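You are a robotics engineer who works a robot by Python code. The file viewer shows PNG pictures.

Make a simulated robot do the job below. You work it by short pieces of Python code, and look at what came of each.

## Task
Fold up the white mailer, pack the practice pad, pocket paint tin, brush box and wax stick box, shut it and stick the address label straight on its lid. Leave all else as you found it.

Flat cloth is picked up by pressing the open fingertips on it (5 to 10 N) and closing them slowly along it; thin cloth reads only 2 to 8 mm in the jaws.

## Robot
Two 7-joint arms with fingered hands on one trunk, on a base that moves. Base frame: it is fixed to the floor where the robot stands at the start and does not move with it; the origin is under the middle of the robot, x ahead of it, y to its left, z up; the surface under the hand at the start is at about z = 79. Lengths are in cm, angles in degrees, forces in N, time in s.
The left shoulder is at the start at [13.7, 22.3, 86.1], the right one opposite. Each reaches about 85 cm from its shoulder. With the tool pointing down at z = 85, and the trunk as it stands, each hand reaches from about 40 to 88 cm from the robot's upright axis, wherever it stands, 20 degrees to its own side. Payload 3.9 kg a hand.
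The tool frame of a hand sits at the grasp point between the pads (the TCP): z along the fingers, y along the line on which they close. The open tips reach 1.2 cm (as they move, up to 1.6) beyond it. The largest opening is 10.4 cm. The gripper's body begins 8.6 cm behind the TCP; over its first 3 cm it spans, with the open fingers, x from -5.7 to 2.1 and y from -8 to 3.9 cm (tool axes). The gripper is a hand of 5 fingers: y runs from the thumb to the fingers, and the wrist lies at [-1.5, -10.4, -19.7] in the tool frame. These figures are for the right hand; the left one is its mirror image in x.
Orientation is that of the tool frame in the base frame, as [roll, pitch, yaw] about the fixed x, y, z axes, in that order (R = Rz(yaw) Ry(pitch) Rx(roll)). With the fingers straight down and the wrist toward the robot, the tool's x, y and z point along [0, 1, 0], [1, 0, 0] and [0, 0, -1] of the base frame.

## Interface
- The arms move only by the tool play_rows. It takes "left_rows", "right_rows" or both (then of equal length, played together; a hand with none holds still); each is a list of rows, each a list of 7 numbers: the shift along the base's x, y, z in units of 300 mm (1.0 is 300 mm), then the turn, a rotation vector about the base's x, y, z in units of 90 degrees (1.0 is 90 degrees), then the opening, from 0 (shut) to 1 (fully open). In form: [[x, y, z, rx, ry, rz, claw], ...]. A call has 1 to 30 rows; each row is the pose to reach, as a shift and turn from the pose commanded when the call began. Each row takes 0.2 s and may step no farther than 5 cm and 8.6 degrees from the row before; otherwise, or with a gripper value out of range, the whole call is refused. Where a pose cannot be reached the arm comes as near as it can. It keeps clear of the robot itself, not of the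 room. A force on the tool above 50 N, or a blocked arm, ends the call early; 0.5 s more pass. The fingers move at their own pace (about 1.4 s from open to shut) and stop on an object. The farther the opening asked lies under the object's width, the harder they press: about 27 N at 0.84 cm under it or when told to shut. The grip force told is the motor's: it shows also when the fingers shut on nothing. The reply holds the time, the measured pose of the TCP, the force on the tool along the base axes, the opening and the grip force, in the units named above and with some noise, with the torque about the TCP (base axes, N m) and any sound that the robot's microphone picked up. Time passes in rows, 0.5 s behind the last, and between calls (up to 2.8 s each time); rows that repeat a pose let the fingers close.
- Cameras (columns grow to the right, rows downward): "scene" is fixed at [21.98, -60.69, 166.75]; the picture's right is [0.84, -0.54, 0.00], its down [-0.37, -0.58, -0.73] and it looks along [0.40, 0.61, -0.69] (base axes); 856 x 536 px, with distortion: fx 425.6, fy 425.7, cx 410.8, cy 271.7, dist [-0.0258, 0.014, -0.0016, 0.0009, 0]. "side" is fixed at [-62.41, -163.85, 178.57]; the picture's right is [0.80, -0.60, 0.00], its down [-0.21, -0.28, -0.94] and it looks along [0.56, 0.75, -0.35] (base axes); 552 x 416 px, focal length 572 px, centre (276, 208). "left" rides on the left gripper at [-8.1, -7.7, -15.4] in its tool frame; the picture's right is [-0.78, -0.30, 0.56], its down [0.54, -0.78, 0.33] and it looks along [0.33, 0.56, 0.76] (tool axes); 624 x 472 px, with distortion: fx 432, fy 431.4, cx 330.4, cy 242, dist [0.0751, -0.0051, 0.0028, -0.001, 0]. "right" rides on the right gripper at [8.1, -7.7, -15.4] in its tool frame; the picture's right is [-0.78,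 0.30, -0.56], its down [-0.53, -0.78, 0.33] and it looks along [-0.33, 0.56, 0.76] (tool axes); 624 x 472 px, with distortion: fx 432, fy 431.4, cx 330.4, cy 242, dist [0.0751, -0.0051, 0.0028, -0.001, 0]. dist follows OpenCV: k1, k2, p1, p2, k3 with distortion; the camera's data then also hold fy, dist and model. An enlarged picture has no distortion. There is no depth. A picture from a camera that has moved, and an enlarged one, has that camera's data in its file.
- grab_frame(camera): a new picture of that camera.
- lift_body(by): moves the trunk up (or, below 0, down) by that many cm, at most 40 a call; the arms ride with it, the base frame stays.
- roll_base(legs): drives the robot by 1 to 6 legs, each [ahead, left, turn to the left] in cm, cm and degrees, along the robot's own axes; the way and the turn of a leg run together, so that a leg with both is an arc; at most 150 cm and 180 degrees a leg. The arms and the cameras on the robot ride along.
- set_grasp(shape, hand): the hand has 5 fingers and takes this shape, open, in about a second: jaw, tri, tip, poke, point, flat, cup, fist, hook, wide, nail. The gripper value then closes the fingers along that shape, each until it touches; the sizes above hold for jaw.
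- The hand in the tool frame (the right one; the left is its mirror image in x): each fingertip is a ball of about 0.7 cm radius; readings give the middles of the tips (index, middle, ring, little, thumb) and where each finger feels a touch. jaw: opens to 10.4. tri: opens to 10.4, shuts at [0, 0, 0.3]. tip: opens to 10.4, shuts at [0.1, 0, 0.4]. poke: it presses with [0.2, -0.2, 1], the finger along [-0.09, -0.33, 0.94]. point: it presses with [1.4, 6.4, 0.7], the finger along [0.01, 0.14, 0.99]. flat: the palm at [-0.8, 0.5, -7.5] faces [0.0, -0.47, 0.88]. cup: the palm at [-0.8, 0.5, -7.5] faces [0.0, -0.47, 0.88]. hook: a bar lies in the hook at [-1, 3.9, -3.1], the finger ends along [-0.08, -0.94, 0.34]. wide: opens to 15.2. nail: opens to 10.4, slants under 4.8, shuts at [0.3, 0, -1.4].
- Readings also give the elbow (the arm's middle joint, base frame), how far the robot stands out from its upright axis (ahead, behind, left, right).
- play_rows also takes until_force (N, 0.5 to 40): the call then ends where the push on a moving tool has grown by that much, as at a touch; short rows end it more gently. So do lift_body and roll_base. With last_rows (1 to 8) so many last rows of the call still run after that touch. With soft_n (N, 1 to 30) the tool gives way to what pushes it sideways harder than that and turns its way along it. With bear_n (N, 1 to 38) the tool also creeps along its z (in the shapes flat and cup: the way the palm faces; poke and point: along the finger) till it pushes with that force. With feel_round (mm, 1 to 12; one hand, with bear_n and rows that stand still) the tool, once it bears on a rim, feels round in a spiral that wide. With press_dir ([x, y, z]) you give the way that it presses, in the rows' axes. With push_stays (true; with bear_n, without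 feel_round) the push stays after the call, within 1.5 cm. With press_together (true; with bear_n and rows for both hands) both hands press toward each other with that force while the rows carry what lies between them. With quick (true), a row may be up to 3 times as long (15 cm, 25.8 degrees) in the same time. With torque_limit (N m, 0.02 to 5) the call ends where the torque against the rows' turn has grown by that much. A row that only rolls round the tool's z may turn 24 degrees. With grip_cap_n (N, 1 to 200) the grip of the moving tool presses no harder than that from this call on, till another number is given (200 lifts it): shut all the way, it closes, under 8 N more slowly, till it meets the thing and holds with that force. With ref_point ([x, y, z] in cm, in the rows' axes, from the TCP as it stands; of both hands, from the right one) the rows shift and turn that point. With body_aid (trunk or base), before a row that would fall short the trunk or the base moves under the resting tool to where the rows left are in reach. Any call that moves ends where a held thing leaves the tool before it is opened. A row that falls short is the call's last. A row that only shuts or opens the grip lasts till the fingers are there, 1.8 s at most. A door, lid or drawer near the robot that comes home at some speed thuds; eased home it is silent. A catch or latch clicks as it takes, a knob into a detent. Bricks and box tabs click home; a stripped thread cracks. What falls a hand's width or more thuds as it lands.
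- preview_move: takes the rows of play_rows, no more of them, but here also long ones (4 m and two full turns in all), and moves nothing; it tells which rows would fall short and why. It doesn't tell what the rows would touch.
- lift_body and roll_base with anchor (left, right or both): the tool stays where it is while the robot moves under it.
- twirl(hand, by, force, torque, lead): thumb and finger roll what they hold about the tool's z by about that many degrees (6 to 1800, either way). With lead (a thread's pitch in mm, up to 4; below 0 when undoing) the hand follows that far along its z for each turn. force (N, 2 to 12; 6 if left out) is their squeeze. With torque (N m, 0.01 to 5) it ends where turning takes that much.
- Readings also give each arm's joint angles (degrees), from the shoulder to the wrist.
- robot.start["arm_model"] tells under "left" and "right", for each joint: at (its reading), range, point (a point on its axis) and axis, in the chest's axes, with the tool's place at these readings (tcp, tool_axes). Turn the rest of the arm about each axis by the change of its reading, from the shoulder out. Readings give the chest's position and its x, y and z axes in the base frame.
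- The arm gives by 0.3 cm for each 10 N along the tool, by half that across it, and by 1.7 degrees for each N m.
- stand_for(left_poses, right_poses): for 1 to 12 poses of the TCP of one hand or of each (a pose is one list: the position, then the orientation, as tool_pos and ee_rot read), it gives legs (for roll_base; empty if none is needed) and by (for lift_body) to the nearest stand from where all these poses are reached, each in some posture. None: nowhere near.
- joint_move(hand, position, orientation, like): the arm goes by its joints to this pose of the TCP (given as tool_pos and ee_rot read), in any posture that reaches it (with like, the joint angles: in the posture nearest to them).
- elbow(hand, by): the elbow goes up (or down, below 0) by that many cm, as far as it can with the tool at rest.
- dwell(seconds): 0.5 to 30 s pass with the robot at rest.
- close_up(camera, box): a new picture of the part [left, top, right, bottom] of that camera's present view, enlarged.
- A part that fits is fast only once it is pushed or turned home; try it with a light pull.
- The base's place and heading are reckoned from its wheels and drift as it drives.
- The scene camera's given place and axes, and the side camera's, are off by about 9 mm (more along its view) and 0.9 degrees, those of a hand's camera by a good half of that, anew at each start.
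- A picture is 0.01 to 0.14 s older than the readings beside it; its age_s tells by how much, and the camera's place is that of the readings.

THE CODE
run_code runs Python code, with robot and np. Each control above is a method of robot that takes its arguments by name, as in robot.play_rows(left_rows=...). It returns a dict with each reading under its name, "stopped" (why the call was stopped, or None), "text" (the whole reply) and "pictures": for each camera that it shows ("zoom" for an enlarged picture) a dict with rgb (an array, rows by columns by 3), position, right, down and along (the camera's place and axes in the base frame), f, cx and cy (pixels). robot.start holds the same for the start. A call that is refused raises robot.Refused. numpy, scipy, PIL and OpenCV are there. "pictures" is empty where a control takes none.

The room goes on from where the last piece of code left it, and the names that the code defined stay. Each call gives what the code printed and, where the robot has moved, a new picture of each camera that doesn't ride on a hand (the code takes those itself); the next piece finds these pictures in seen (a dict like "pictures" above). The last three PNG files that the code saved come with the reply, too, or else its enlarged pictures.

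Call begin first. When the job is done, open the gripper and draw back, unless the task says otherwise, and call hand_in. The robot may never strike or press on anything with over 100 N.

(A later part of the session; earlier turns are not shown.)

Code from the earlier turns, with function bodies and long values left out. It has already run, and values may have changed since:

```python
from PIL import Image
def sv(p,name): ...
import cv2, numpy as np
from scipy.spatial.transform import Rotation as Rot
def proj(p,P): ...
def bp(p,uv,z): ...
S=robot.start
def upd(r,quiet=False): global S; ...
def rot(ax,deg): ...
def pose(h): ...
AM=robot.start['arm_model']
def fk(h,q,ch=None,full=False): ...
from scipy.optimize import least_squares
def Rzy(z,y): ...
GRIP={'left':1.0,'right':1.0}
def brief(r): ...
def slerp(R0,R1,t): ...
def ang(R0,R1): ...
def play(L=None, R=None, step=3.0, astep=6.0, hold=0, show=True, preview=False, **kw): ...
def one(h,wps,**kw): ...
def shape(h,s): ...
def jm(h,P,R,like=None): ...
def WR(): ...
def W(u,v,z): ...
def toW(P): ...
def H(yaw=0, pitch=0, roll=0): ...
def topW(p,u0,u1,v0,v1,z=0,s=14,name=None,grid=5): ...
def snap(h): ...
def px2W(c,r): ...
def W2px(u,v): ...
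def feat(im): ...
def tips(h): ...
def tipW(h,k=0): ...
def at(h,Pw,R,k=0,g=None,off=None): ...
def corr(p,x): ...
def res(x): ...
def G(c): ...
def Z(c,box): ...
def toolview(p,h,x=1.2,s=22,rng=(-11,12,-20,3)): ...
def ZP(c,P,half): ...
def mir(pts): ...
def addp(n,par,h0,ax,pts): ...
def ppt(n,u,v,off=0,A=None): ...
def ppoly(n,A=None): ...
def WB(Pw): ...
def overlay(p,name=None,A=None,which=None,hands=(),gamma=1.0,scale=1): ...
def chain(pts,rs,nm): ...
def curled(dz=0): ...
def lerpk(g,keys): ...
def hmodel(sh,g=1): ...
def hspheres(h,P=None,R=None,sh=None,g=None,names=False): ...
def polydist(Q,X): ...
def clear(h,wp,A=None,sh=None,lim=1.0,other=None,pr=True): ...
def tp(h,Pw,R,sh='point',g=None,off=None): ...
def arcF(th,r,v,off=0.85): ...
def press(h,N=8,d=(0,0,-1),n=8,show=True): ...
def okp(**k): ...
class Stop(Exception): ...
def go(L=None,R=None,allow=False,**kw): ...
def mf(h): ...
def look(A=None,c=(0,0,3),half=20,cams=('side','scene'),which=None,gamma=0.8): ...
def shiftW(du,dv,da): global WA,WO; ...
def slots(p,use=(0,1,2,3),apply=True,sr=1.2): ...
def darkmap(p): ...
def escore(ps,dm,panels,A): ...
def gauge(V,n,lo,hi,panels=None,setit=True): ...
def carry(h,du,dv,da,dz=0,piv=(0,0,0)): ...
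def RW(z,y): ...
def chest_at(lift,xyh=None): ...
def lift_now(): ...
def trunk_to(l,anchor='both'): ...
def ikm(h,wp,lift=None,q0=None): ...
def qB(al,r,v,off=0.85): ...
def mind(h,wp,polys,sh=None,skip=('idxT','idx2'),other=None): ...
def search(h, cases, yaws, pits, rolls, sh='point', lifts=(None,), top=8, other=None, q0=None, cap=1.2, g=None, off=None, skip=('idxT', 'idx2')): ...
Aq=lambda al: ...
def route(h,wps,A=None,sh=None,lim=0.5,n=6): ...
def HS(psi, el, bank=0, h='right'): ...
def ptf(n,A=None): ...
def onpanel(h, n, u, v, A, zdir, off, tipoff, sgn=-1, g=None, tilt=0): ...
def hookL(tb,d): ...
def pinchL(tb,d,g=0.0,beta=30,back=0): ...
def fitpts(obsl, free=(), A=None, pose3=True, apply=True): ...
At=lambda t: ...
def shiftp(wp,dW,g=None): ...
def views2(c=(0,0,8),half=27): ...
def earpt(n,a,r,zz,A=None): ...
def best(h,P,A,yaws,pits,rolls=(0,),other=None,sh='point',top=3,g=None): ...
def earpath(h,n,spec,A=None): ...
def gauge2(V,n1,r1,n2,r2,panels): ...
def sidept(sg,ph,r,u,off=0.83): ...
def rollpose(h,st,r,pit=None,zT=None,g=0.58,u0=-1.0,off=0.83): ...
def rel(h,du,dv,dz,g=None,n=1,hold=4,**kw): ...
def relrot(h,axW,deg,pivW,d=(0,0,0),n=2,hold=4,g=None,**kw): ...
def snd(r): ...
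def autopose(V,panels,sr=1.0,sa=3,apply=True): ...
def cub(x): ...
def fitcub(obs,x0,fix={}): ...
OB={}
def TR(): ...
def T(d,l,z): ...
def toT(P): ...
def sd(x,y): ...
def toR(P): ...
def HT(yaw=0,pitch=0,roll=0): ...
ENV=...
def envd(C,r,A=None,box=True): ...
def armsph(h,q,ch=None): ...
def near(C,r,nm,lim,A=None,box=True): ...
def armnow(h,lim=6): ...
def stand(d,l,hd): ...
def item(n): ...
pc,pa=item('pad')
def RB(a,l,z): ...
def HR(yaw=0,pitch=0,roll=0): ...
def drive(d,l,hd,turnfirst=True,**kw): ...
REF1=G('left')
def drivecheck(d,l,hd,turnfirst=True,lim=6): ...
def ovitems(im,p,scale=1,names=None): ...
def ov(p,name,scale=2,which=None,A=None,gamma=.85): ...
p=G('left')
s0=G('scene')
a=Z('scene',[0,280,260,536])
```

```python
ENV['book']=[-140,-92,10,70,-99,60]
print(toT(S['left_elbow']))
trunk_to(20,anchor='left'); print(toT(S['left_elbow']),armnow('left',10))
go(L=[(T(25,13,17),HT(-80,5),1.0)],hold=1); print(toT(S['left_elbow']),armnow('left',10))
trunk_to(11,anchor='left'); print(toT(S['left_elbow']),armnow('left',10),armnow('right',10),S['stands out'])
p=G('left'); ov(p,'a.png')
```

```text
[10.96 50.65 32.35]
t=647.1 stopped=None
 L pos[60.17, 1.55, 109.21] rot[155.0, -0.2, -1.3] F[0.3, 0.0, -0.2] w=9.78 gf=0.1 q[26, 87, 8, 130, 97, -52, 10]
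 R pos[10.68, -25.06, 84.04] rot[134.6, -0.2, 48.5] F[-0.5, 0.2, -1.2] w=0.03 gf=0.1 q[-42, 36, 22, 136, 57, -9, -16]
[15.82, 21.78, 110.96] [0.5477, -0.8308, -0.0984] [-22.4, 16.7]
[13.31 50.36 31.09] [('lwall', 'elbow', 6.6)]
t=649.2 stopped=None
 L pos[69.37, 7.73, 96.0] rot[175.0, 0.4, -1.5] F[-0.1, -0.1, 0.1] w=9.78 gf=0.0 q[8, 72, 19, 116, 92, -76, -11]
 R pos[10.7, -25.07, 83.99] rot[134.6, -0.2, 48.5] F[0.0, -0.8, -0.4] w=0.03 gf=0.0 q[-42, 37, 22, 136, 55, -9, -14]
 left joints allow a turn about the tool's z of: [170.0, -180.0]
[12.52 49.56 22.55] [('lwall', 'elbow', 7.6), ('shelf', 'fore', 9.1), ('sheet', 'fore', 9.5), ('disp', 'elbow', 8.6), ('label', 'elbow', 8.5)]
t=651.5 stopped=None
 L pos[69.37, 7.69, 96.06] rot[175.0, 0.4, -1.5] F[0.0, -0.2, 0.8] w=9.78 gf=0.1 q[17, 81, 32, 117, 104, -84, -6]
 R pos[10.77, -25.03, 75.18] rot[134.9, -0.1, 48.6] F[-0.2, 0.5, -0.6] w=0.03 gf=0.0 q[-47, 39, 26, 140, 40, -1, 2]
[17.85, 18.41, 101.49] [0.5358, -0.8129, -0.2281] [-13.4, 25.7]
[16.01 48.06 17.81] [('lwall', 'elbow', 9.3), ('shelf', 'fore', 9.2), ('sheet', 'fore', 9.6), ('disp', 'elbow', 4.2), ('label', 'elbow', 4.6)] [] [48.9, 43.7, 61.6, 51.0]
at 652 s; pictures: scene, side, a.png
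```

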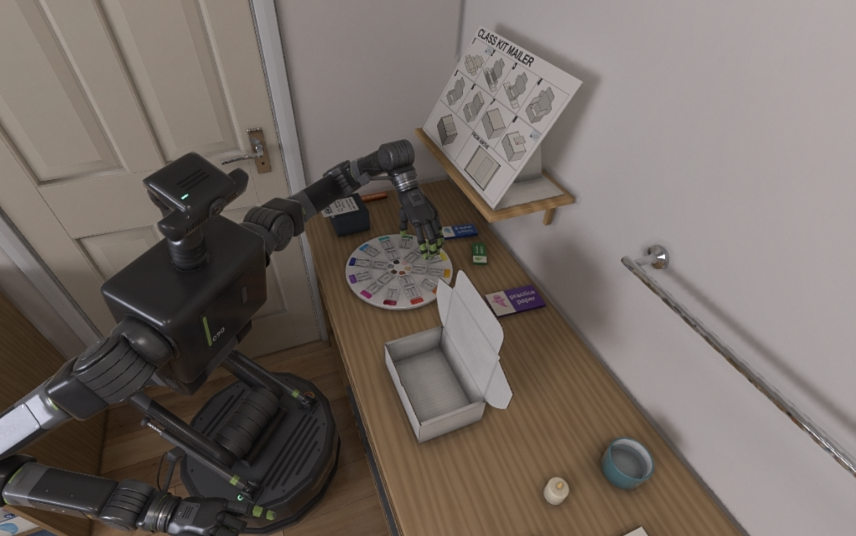

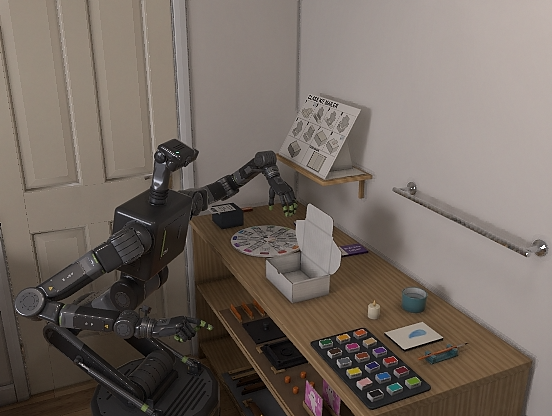

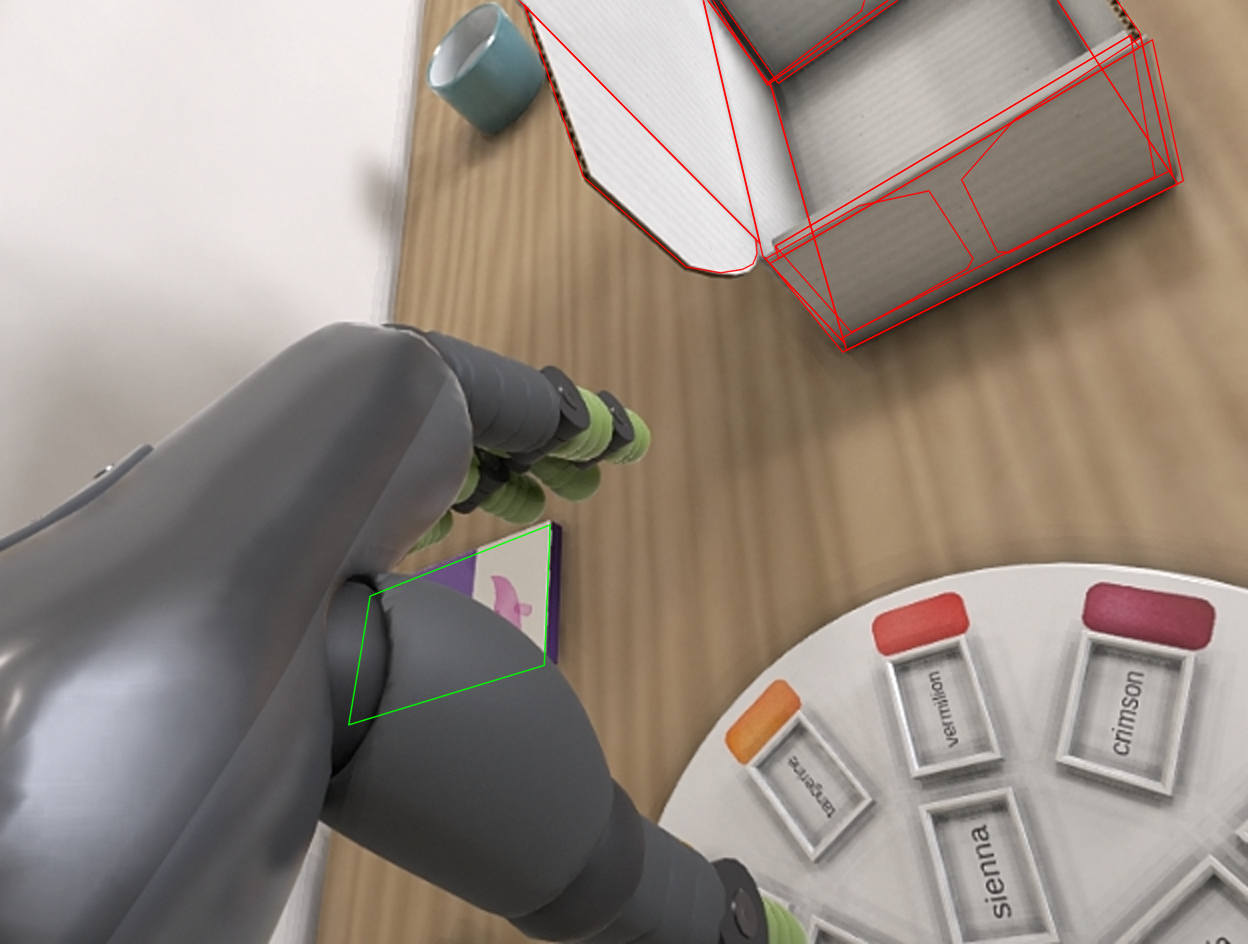

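```python
def elb(h,by):
    r=upd(robot.elbow(hand=h,by=float(by))); print('elbow',toT(r[h+'_elbow']).round(1),np.round(r[h+'_joint angles']),r['stopped'])
def swivel(h,q,ch=None):
    pts=fk(h,q,ch,True)[2]; s,e,w=pts[1],pts[3],pts[5]; a=(w-s)/np.linalg.norm(w-s)
    dn=np.array([0,0,-1.])+a*a[2]; dn/=np.linalg.norm(dn); v=e-s; v-=a*(v@a); return np.degrees(np.arctan2(np.cross(dn,v)@a,dn@v))
def iks(h,P,R,q0,sw,ch=None):
    rng=np.array(AM[h]['range']); lo,hi=rng[:,0]+1,rng[:,1]-1
    def f(q):
        p,r=fk(h,q,ch); return np.r_[p-P,Rot.from_matrix(r@R.T).as_rotvec()*30,0.01*(swivel(h,q,ch)-sw)]
    s=least_squares(f,np.clip(q0,lo+.1,hi-.1),bounds=(lo,hi),max_nfev=40); return s.x,np.linalg.norm(s.fun[:6])
def chk(h,wps,lim=2.0,alim=4,n=5,sh=None,A=None,load=None):
    cur=(*pose(h),GRIP[h]); q=np.array(S[h+'_joint angles'],float); sw=swivel(h,q)
    for i,w in enumerate(wps):
        w=tuple(cur[k] if (k>=len(w) or w[k] is None) else w[k] for k in range(3)); worst={}; em=0
        for t in np.linspace(0,1,n+1)[1:]:
            P,R,g=cur[0]+(w[0]-cur[0])*t,slerp(cur[1],w[1],t),cur[2]+(w[2]-cur[2])*t
            q,e=iks(h,P,R,q,sw); em=max(em,e)
            o=near(*hspheres(h,P,R,sh,g,True),lim,A)+near(*armsph(h,q),alim,A)
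            if load is not None: o+=near(load@R.T+P,np.zeros(len(load)),['load']*len(load),lim,A)
            for a,b,d in o:
                k=(a,b[:3])
                if k not in worst or d<worst[k]: worst[k]=d
        print(i,q.round().astype(int).tolist(),'err %.1f'%em,{f'{a}/{b}':d for (a,b),d in worst.items()}); cur=w
elb('left',6); print(swivel('left',S['left_joint angles']))
ya=pa-90
wp=[(T(35,5,11),HT(ya,0,28),1.0),(T(40,1,5),HT(ya,0,25),1.0),(T(47.3,-1.2,3.3),HT(ya,0,8),1.0)]
chk('left',wp,lim=4); print(okp(L=wp))
```

```text
elbow [14.5 49.3 20.5] [-20.  85.  64. 117. 108. -78.  -8.] None
67.65438318050793
0 [-65, 99, 90, 110, 86, -57, -27] err 0.0 {}
1 [-65, 109, 78, 94, 91, -46, -34] err 0.0 {'shelf/wri': 2.3, 'shelf/for': 2.3, 'table/idx': 3.8}
2 [-65, 129, 66, 50, 134, -58, -65] err 0.0 {'table/idx': 2.3, 'shelf/wri': 1.7, 'sheet/wri': 2.9, 'shelf/for': 1.6, 'sheet/for': 2.8}
True
at 658 s; pictures: scene, side
```

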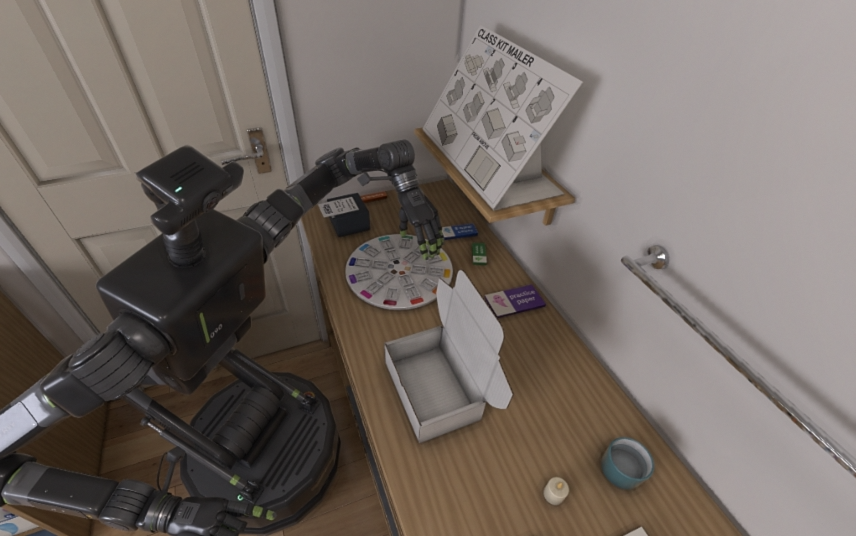

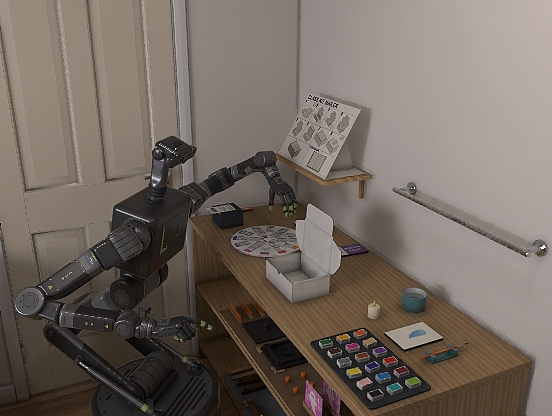

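```python
go(L=[(T(34,5,11),HT(ya,0,28),1.0)],hold=0,step=2.5); print(toT(S['left_elbow']),armnow('left',8))
go(L=[(T(38.5,0,4.5),HT(ya,0,25),1.0)],hold=2,step=2); print(toT(S['left_elbow']),armnow('left',8))
p=G('left'); ov(p,'a.png'); pA=p
b=ZP('side',T(38,5,15),25); Image.fromarray(cv2.resize(b['rgb'],None,fx=1.7,fy=1.7)).save('b.png')
```

```text
t=662.2 stopped=None
 L pos[76.69, -2.03, 90.11] rot[-180.0, -28.4, -15.8] F[0.0, 0.3, -0.9] w=9.78 gf=0.1 q[-32, 100, 52, 113, 87, -50, -24]
 R pos[10.75, -25.23, 75.0] rot[134.8, -0.1, 48.4] F[-0.5, -0.3, 0.1] w=0.03 gf=0.1 q[-46, 39, 24, 138, 40, -1, 1]
 left joints allow a turn about the tool's z of: [170.0, -160.0]
[17.84 44.69 27.15] [('shelf', 'fore', 6.1), ('sheet', 'fore', 7.4)]
t=664.9 stopped=None
 L pos[80.15, -7.57, 83.67] rot[179.8, -24.7, -15.4] F[-0.2, -0.4, 0.2] w=9.78 gf=0.1 q[-44, 113, 49, 98, 94, -35, -28]
 R pos[10.76, -25.25, 74.99] rot[134.8, -0.1, 48.6] F[0.1, 0.3, 0.1] w=0.03 gf=0.0 q[-46, 39, 25, 139, 40, -1, 1]
 left_mean force: [0.3, -0.05, 0.04] | right_mean force: [-0.02, -0.12, 0.19] | left joints allow a turn about the tool's z of: [160.0, -170.0]
[20.89 38.64 28.7 ] [('shelf', 'fore', 3.8), ('sheet', 'fore', 5.5)]
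at 666 s; pictures: scene, side, a.png, b.png
```

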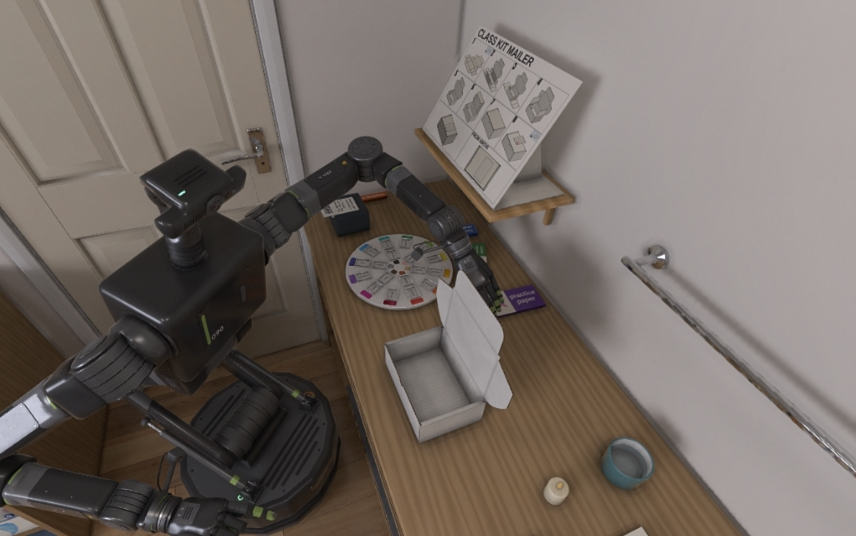

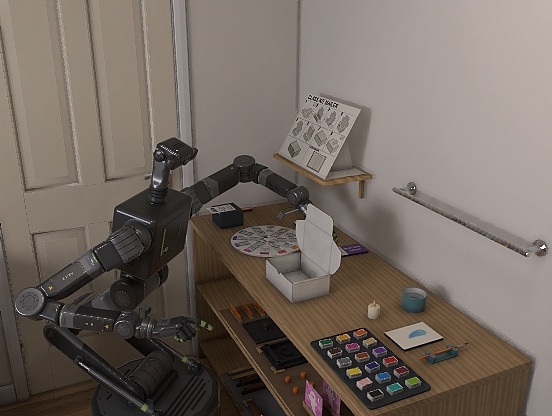

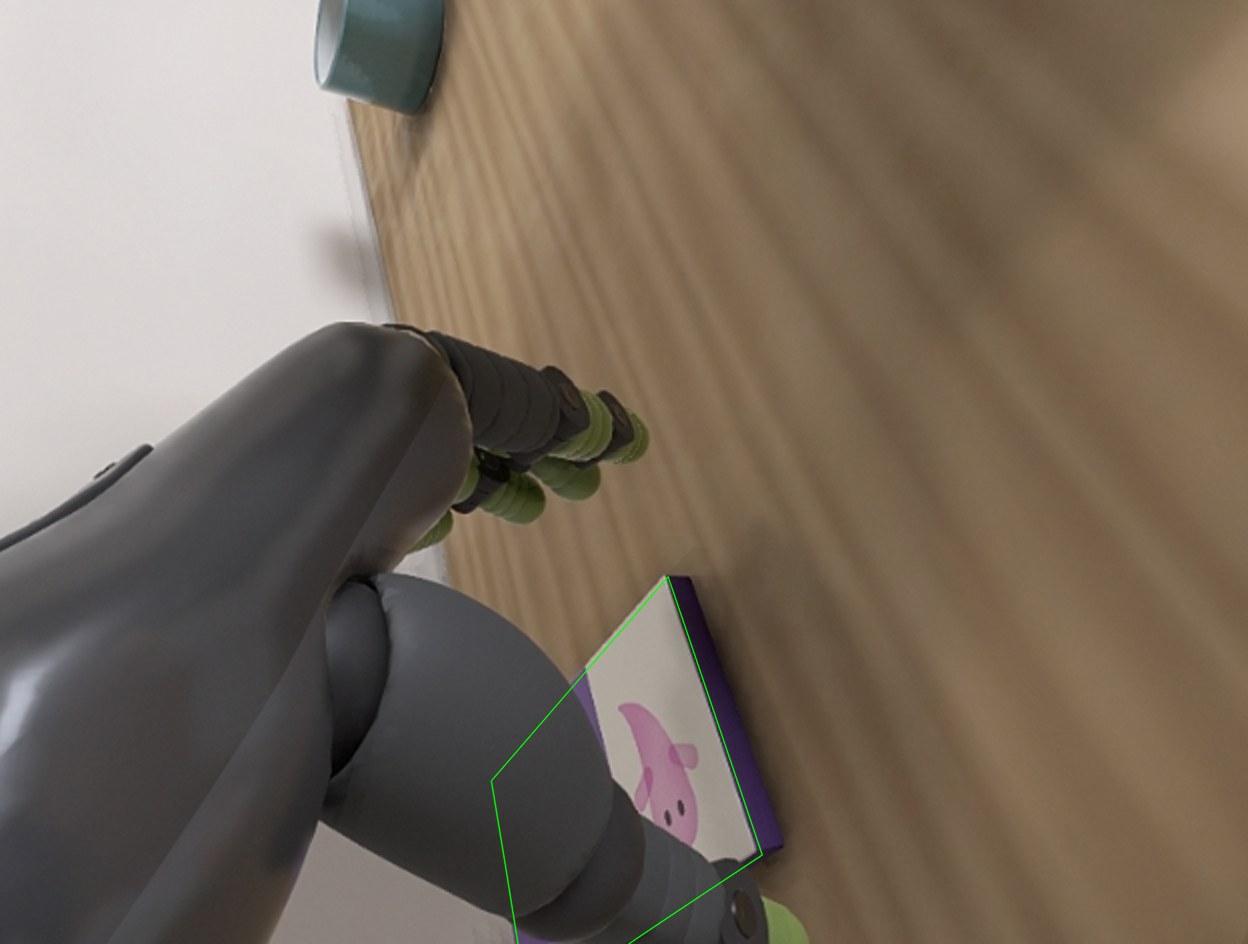

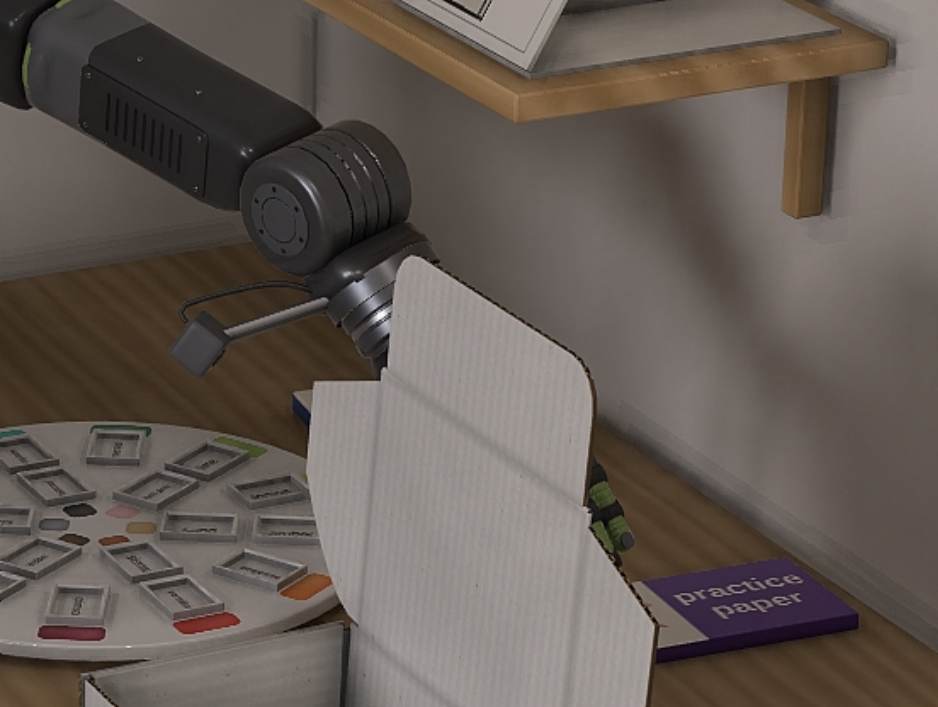

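```python
elb('left',-7)
e=np.array([np.cos(np.radians(pa)),np.sin(np.radians(pa))]); gp=pc[:2]-1.6*e+[0,-0.1]
g1=pc[:2]-8*e
wp=[(T(*g1,2.6),HT(ya,0,20),1.0),(T(*gp,2.0),HT(ya,0,7),1.0)]
chk('left',wp,lim=3.5)
go(L=[wp[0]],hold=0,step=2,show=False); print(toT(S['left_elbow']),armnow('left',6))
go(L=[wp[1]],hold=2,step=1,until_force=5); print(toT(S['left_elbow']),armnow('left',6))
p=G('left'); ov(p,'a.png')
b=ZP('side',T(45,0,14),22); Image.fromarray(cv2.resize(b['rgb'],None,fx=1.7,fy=1.7)).save('b.png')
sv(ZP('scene',T(48,0,3),13),'c.png'); print(toT(tips('left')))
```

```text
elbow [21.3 39.2 25.1] [-61. 109.  71.  98.  88. -43. -28.] None
0 [-65, 115, 72, 85, 102, -43, -41] err 0.0 {'table/idx': 1.5, 'shelf/wri': 3.2, 'shelf/for': 3.2}
1 [-65, 132, 59, 45, 144, -57, -70] err 0.0 {'table/idx': 1.0, 'shelf/wri': 3.4, 'shelf/for': 2.0, 'sheet/for': 3.4}
[21.9  36.09 25.71] [('shelf', 'fore', 3.5), ('sheet', 'fore', 4.9)]
t=675.3 stopped=None
 L pos[89.21, -10.6, 81.1] rot[-179.8, -6.9, -16.0] F[0.0, 0.1, 0.4] w=9.78 gf=0.1 q[-68, 133, 60, 44, 144, -57, -71]
 R pos[10.78, -25.23, 75.01] rot[134.9, -0.3, 48.5] F[-0.2, -0.5, -0.4] w=0.03 gf=0.0 q[-45, 39, 22, 137, 38, 0, 2]
 left_mean force: [0.13, -0.15, 0.15] | right_mean force: [-0.23, 0.28, -0.18] | left joints allow a turn about the tool's z of: [10.0, -50.0]
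[23.01 26.36 26.68] [('shelf', 'fore', 1.7), ('sheet', 'fore', 3.1), ('brk1', 'fore', 5.6)]
[[46.98 -6.89  1.68]
 [48.73 -7.02  1.68]
 [50.27 -7.24  2.38]
 [51.61 -7.02  4.37]
 [48.42  4.99  1.98]]
at 677 s; pictures: scene, side, a.png, b.png, c.png
```

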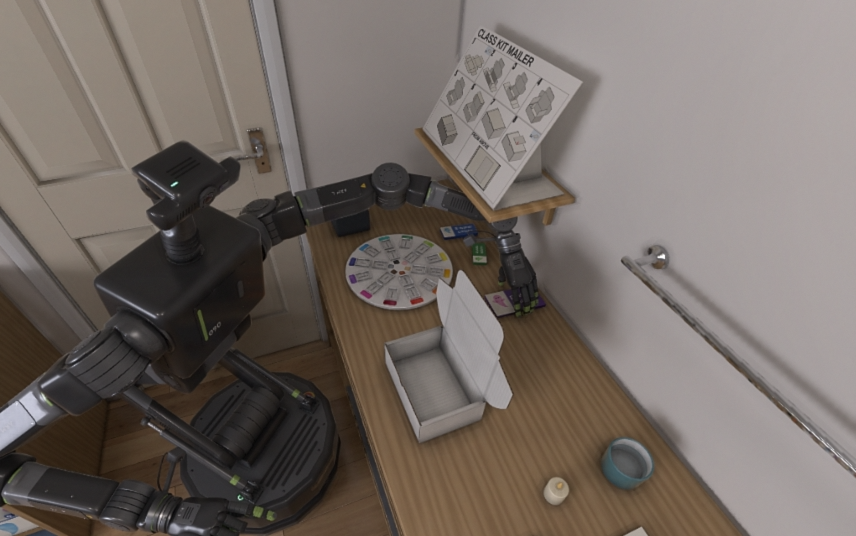

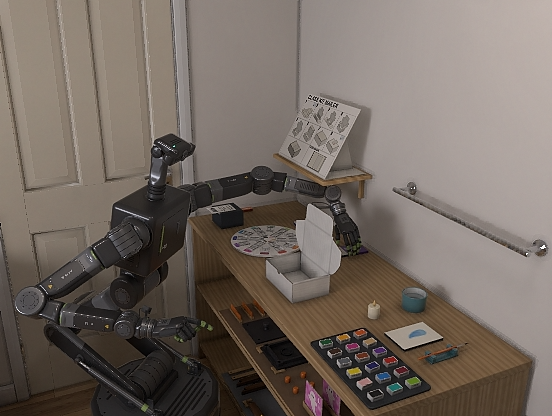

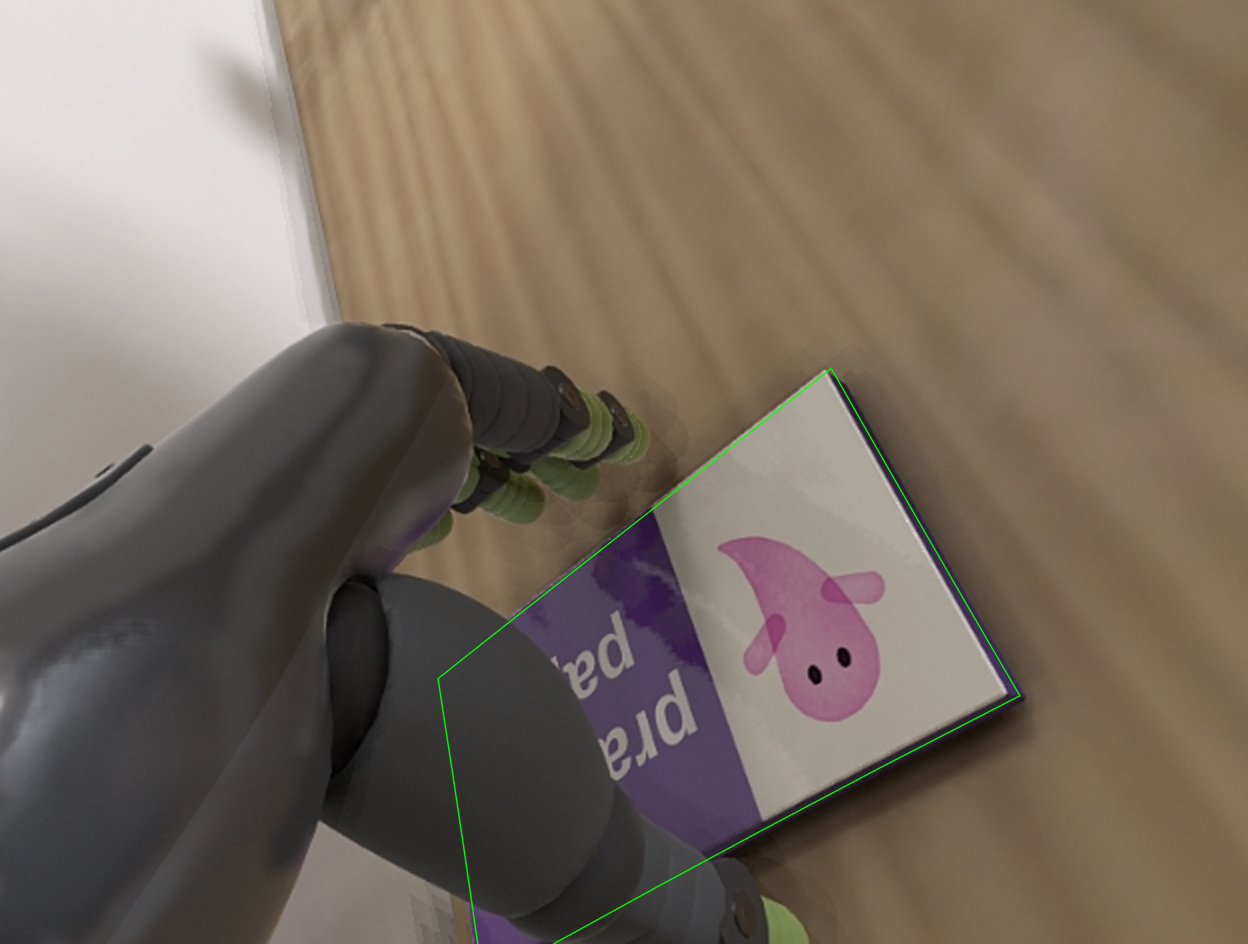

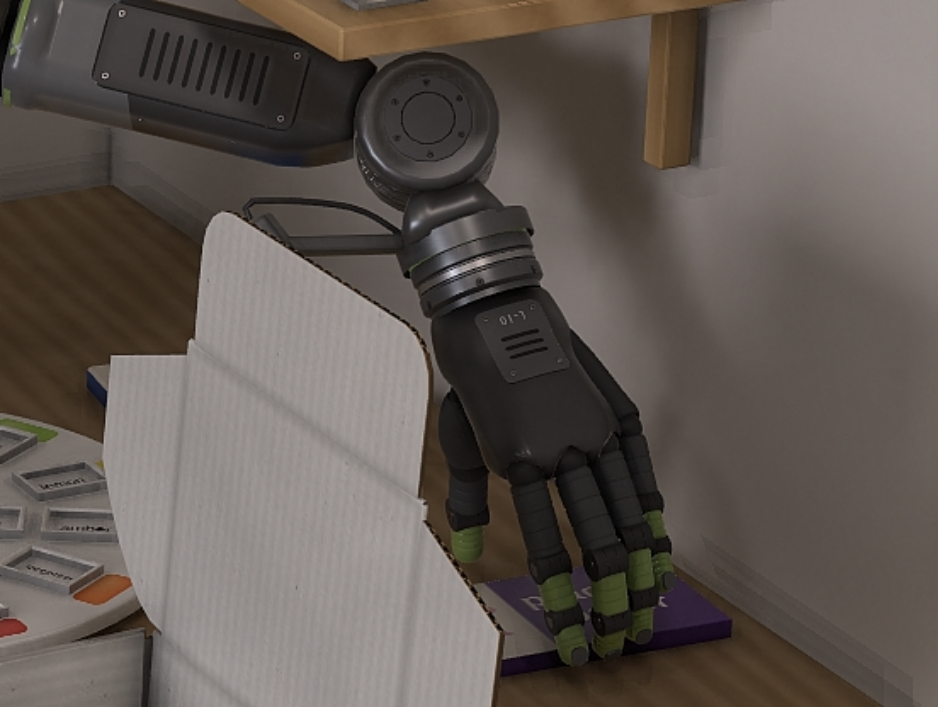

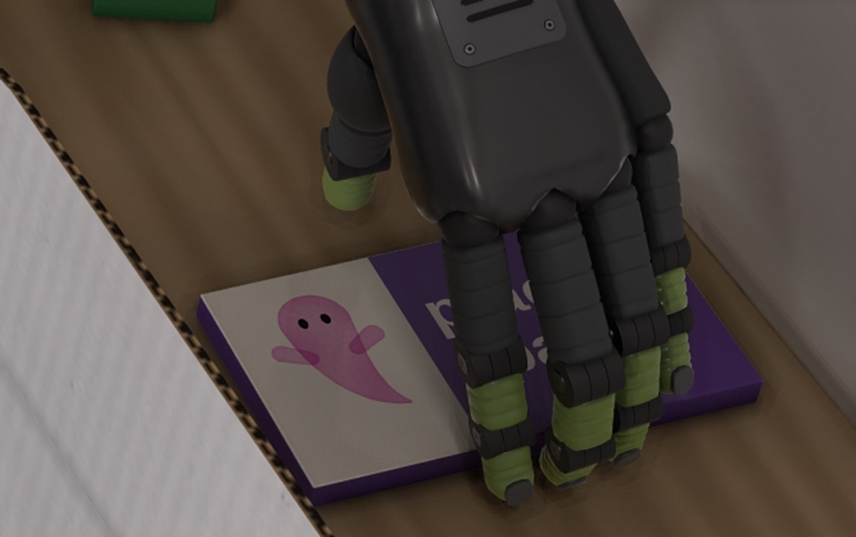

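```python
one('left',(None,None,0.87),hold=4,show=False); print(toT(tips('left')))
tz=toT(tips('left')); dz=tz[4,2]-tz[:2,2].mean(); pit=np.degrees(dz/np.linalg.norm(tz[4,:2]-tz[0,:2])); print('pitch',pit)
go(L=[(T(*gp,1.6),HT(ya,pit,5.5),0.87)],hold=1,show=False); print(toT(tips('left')))
r=rel('left',0,0,-1.0,n=8,hold=0,until_force=2.0); brief(r); print(toT(tips('left')),toT(pose('left')[0]))
```

```text
[[47.08 -5.94  1.34]
 [48.73 -6.33  1.72]
 [50.34 -6.59  2.38]
 [51.62 -6.3   4.12]
 [48.46  4.4   1.8 ]]
pitch 1.5024596597903006
[[46.83 -5.93  0.93]
 [48.49 -6.32  1.26]
 [50.12 -6.57  1.88]
 [51.39 -6.39  3.55]
 [48.23  4.41  1.1 ]]
t=684.3 stopped=stopped in row 7 (left hand): the force on the tool changed by as much as was asked; the commanded pose now lies on the row's line, as far along as the tool got
 L pos[89.15, -10.5, 80.35] rot[178.9, -5.4, -15.8] F[-0.1, 1.4, 3.4] w=9.1 gf=7.2 q[-67, 134, 53, 42, 153, -57, -75]
 R pos[10.76, -25.21, 75.02] rot[134.9, -0.2, 48.6] F[-0.3, -0.1, 1.0] w=0.03 gf=0.0 q[-45, 39, 22, 137, 38, 0, 2]
 left_touch: [-, -, -, -, [-0.24, -5.26, 1.15]] | left joints allow a turn about the tool's z of: [0.0, -50.0] | stopped in row 7 (left hand): the force on the tool changed by as much as was asked; the commanded pose now lies on the row's line, as far along as the tool got
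[[46.96 -6.01  0.89]
 [48.66 -6.02  1.08]
 [50.28 -6.51  1.69]
 [51.61 -6.31  3.4 ]
 [48.38  3.68  0.8 ]] [47.95 -0.96  1.3 ]
at 684 s; pictures: scene, side
```

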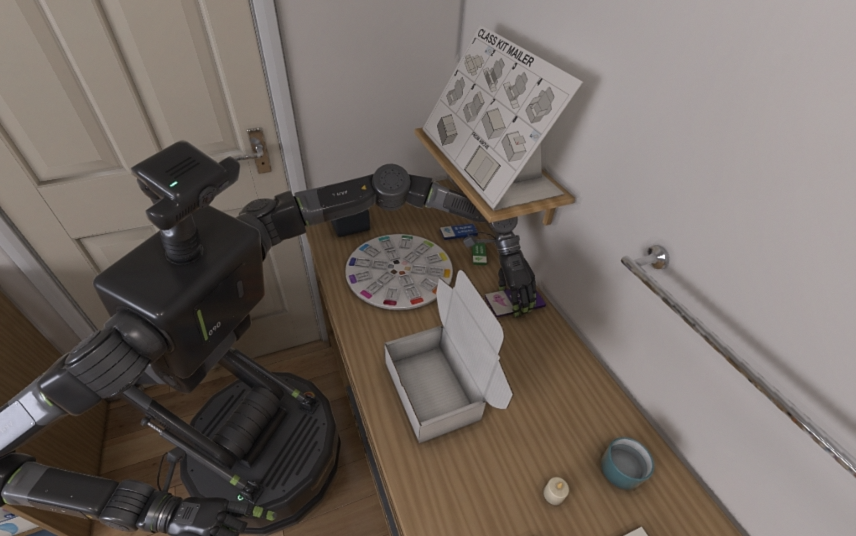

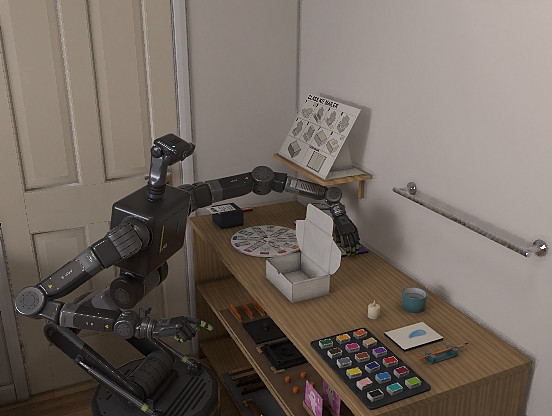

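```python
go(L=[(T(gp[0]+0.4,gp[1],1.45),HT(ya,0.3,2),0.87)],hold=1,show=False); print(toT(tips('left')))
r=rel('left',0,0,-0.6,n=6,hold=0,until_force=2.0); print(toT(tips('left')),toT(pose('left')[0]),r.get('left_touch'),r['left_force'])
r=one('left',(None,None,0.0),hold=8,bear_n=2.5,grip_cap_n=12); print(toT(tips('left')),toT(pose('left')[0]))
p=G('left'); ov(p,'a.png'); sv(ZP('scene',T(48,0,3),13),'c.png')
```

```text
[[46.92 -6.25  0.95]
 [48.61 -6.4   0.96]
 [50.21 -6.69  1.53]
 [51.6  -6.51  3.19]
 [48.3   4.27  0.88]]
[[46.86 -6.26  0.78]
 [48.56 -6.41  0.79]
 [50.15 -6.7   1.36]
 [51.54 -6.52  3.02]
 [48.29  4.12  0.67]] [47.81 -1.16  1.1 ] [None, None, None, None, [-0.02, -5.32, 0.99]] [0.0, -0.3, 1.8]
t=692.2 stopped=None
 L pos[88.92, -10.57, 80.08] rot[179.3, -3.4, -15.8] F[-0.3, 0.9, 1.6] w=8.91 gf=0.1 q[-67, 138, 46, 37, 162, -60, -78]
 R pos[10.76, -25.24, 75.02] rot[134.8, -0.2, 48.6] F[-0.5, 0.8, -0.5] w=0.03 gf=0.1 q[-45, 39, 22, 137, 38, 0, 1]
 left_mean force: [-0.28, 0.86, 1.79] | left_touch: [-, [0.7, 5.47, 1.21], -, -, [-0.06, -5.65, 0.97]] | left hand out of reach, approached as far as the arm can: row 2 (row 2: joint 1, 5 at its end (1 is at the shoulder); short by 0.0 cm and 0.0 degrees) | right_mean force: [-0.02, -0.26, 0.18] | left joints allow a turn about the tool's z of: [0.0, -50.0]
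[[46.79 -6.18  0.71]
 [48.38 -6.44  0.84]
 [50.08 -6.62  1.29]
 [51.49 -6.58  2.97]
 [48.31  4.18  0.74]] [47.74 -1.08  1.03]
at 692 s; pictures: scene, side, a.png, c.png
```

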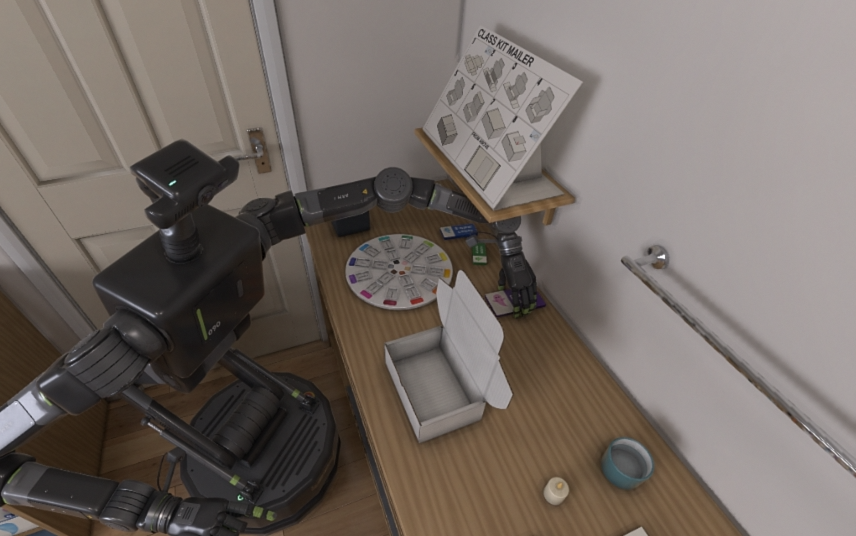

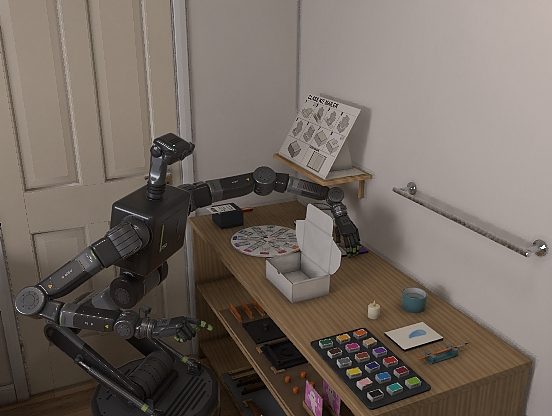

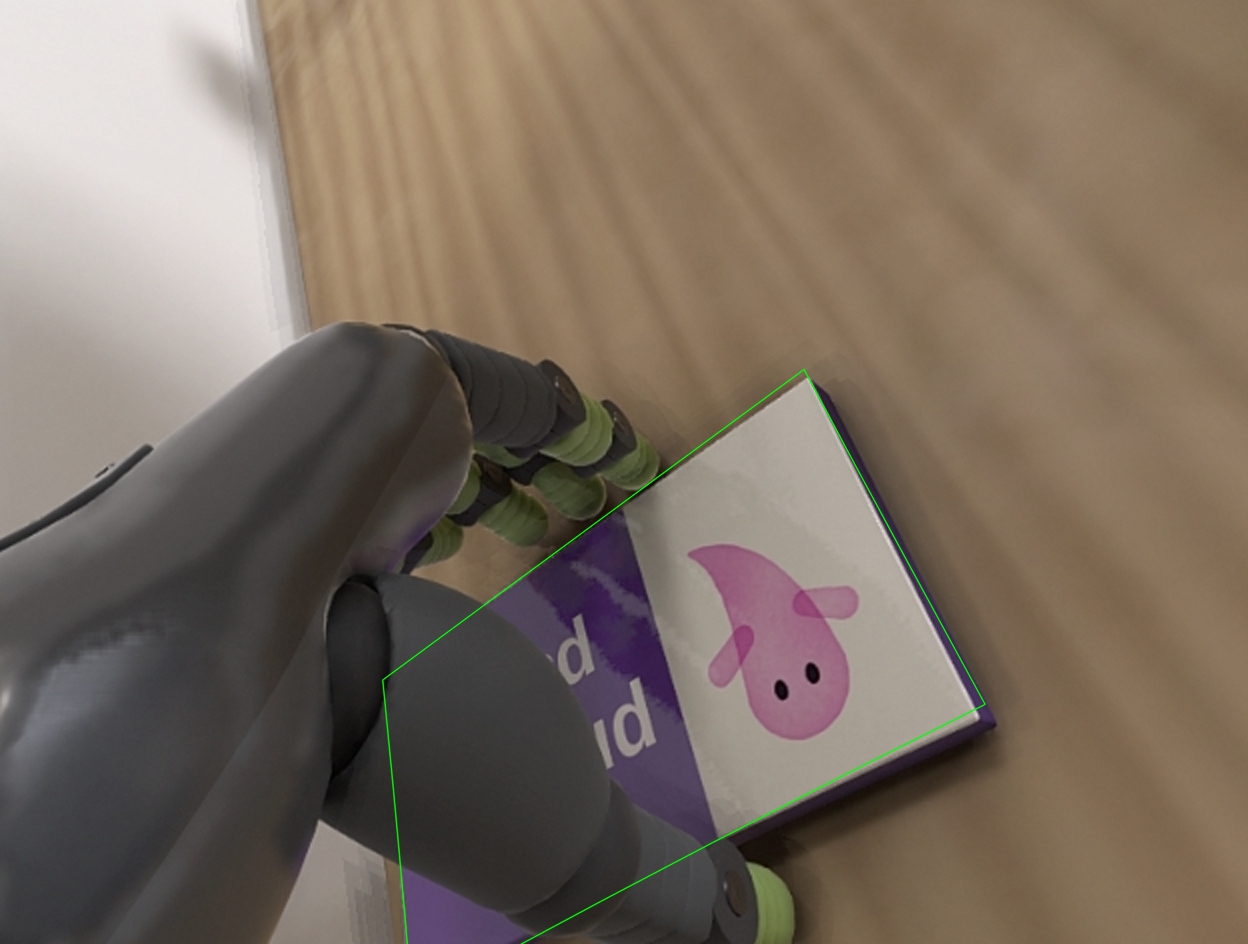

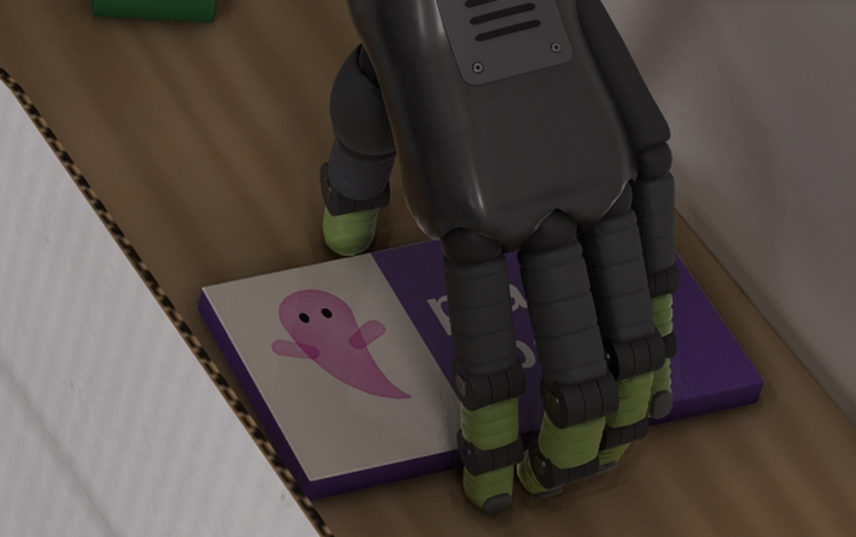

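```python
GRIP['left']=0.86
elb('left',-4); print(S['left_force'],armnow('left',6))
r=one('left',(None,None,0.0),hold=8,grip_cap_n=12); print(toT(tips('left')),toT(pose('left')[0]))
p=G('left'); ov(p,'a.png'); sv(ZP('scene',T(48,0,3),13),'c.png')
```

```text
elbow [22.9 24.3 26.8] [-67. 137.  46.  37. 162. -60. -78.] None
[-0.1, -0.8, 2.2] [('shelf', 'fore', 2.0), ('sheet', 'fore', 3.5), ('brk1', 'fore', 4.8)]
t=694.7 stopped=None
 L pos[88.93, -10.59, 80.1] rot[179.1, -3.4, -15.8] F[-0.2, -0.3, 1.8] w=8.99 gf=0.2 q[-67, 138, 46, 37, 162, -60, -78]
 R pos[10.76, -25.24, 75.01] rot[134.8, -0.2, 48.6] F[0.4, -0.3, 0.7] w=0.03 gf=0.0 q[-45, 39, 22, 137, 38, 0, 1]
 left_mean force: [-0.05, -0.5, 2.23] | left_touch: [-, [0.73, 5.42, 1.16], -, -, [0.03, -5.39, 0.96]] | right_mean force: [0.01, -0.2, 0.06] | left joints allow a turn about the tool's z of: [0.0, -50.0]
[[46.81 -6.2   0.75]
 [48.42 -6.55  0.76]
 [50.09 -6.64  1.33]
 [51.5  -6.59  3.01]
 [48.17  4.26  0.64]] [47.75 -1.1   1.05]
at 695 s; pictures: scene, side, a.png, c.png
```

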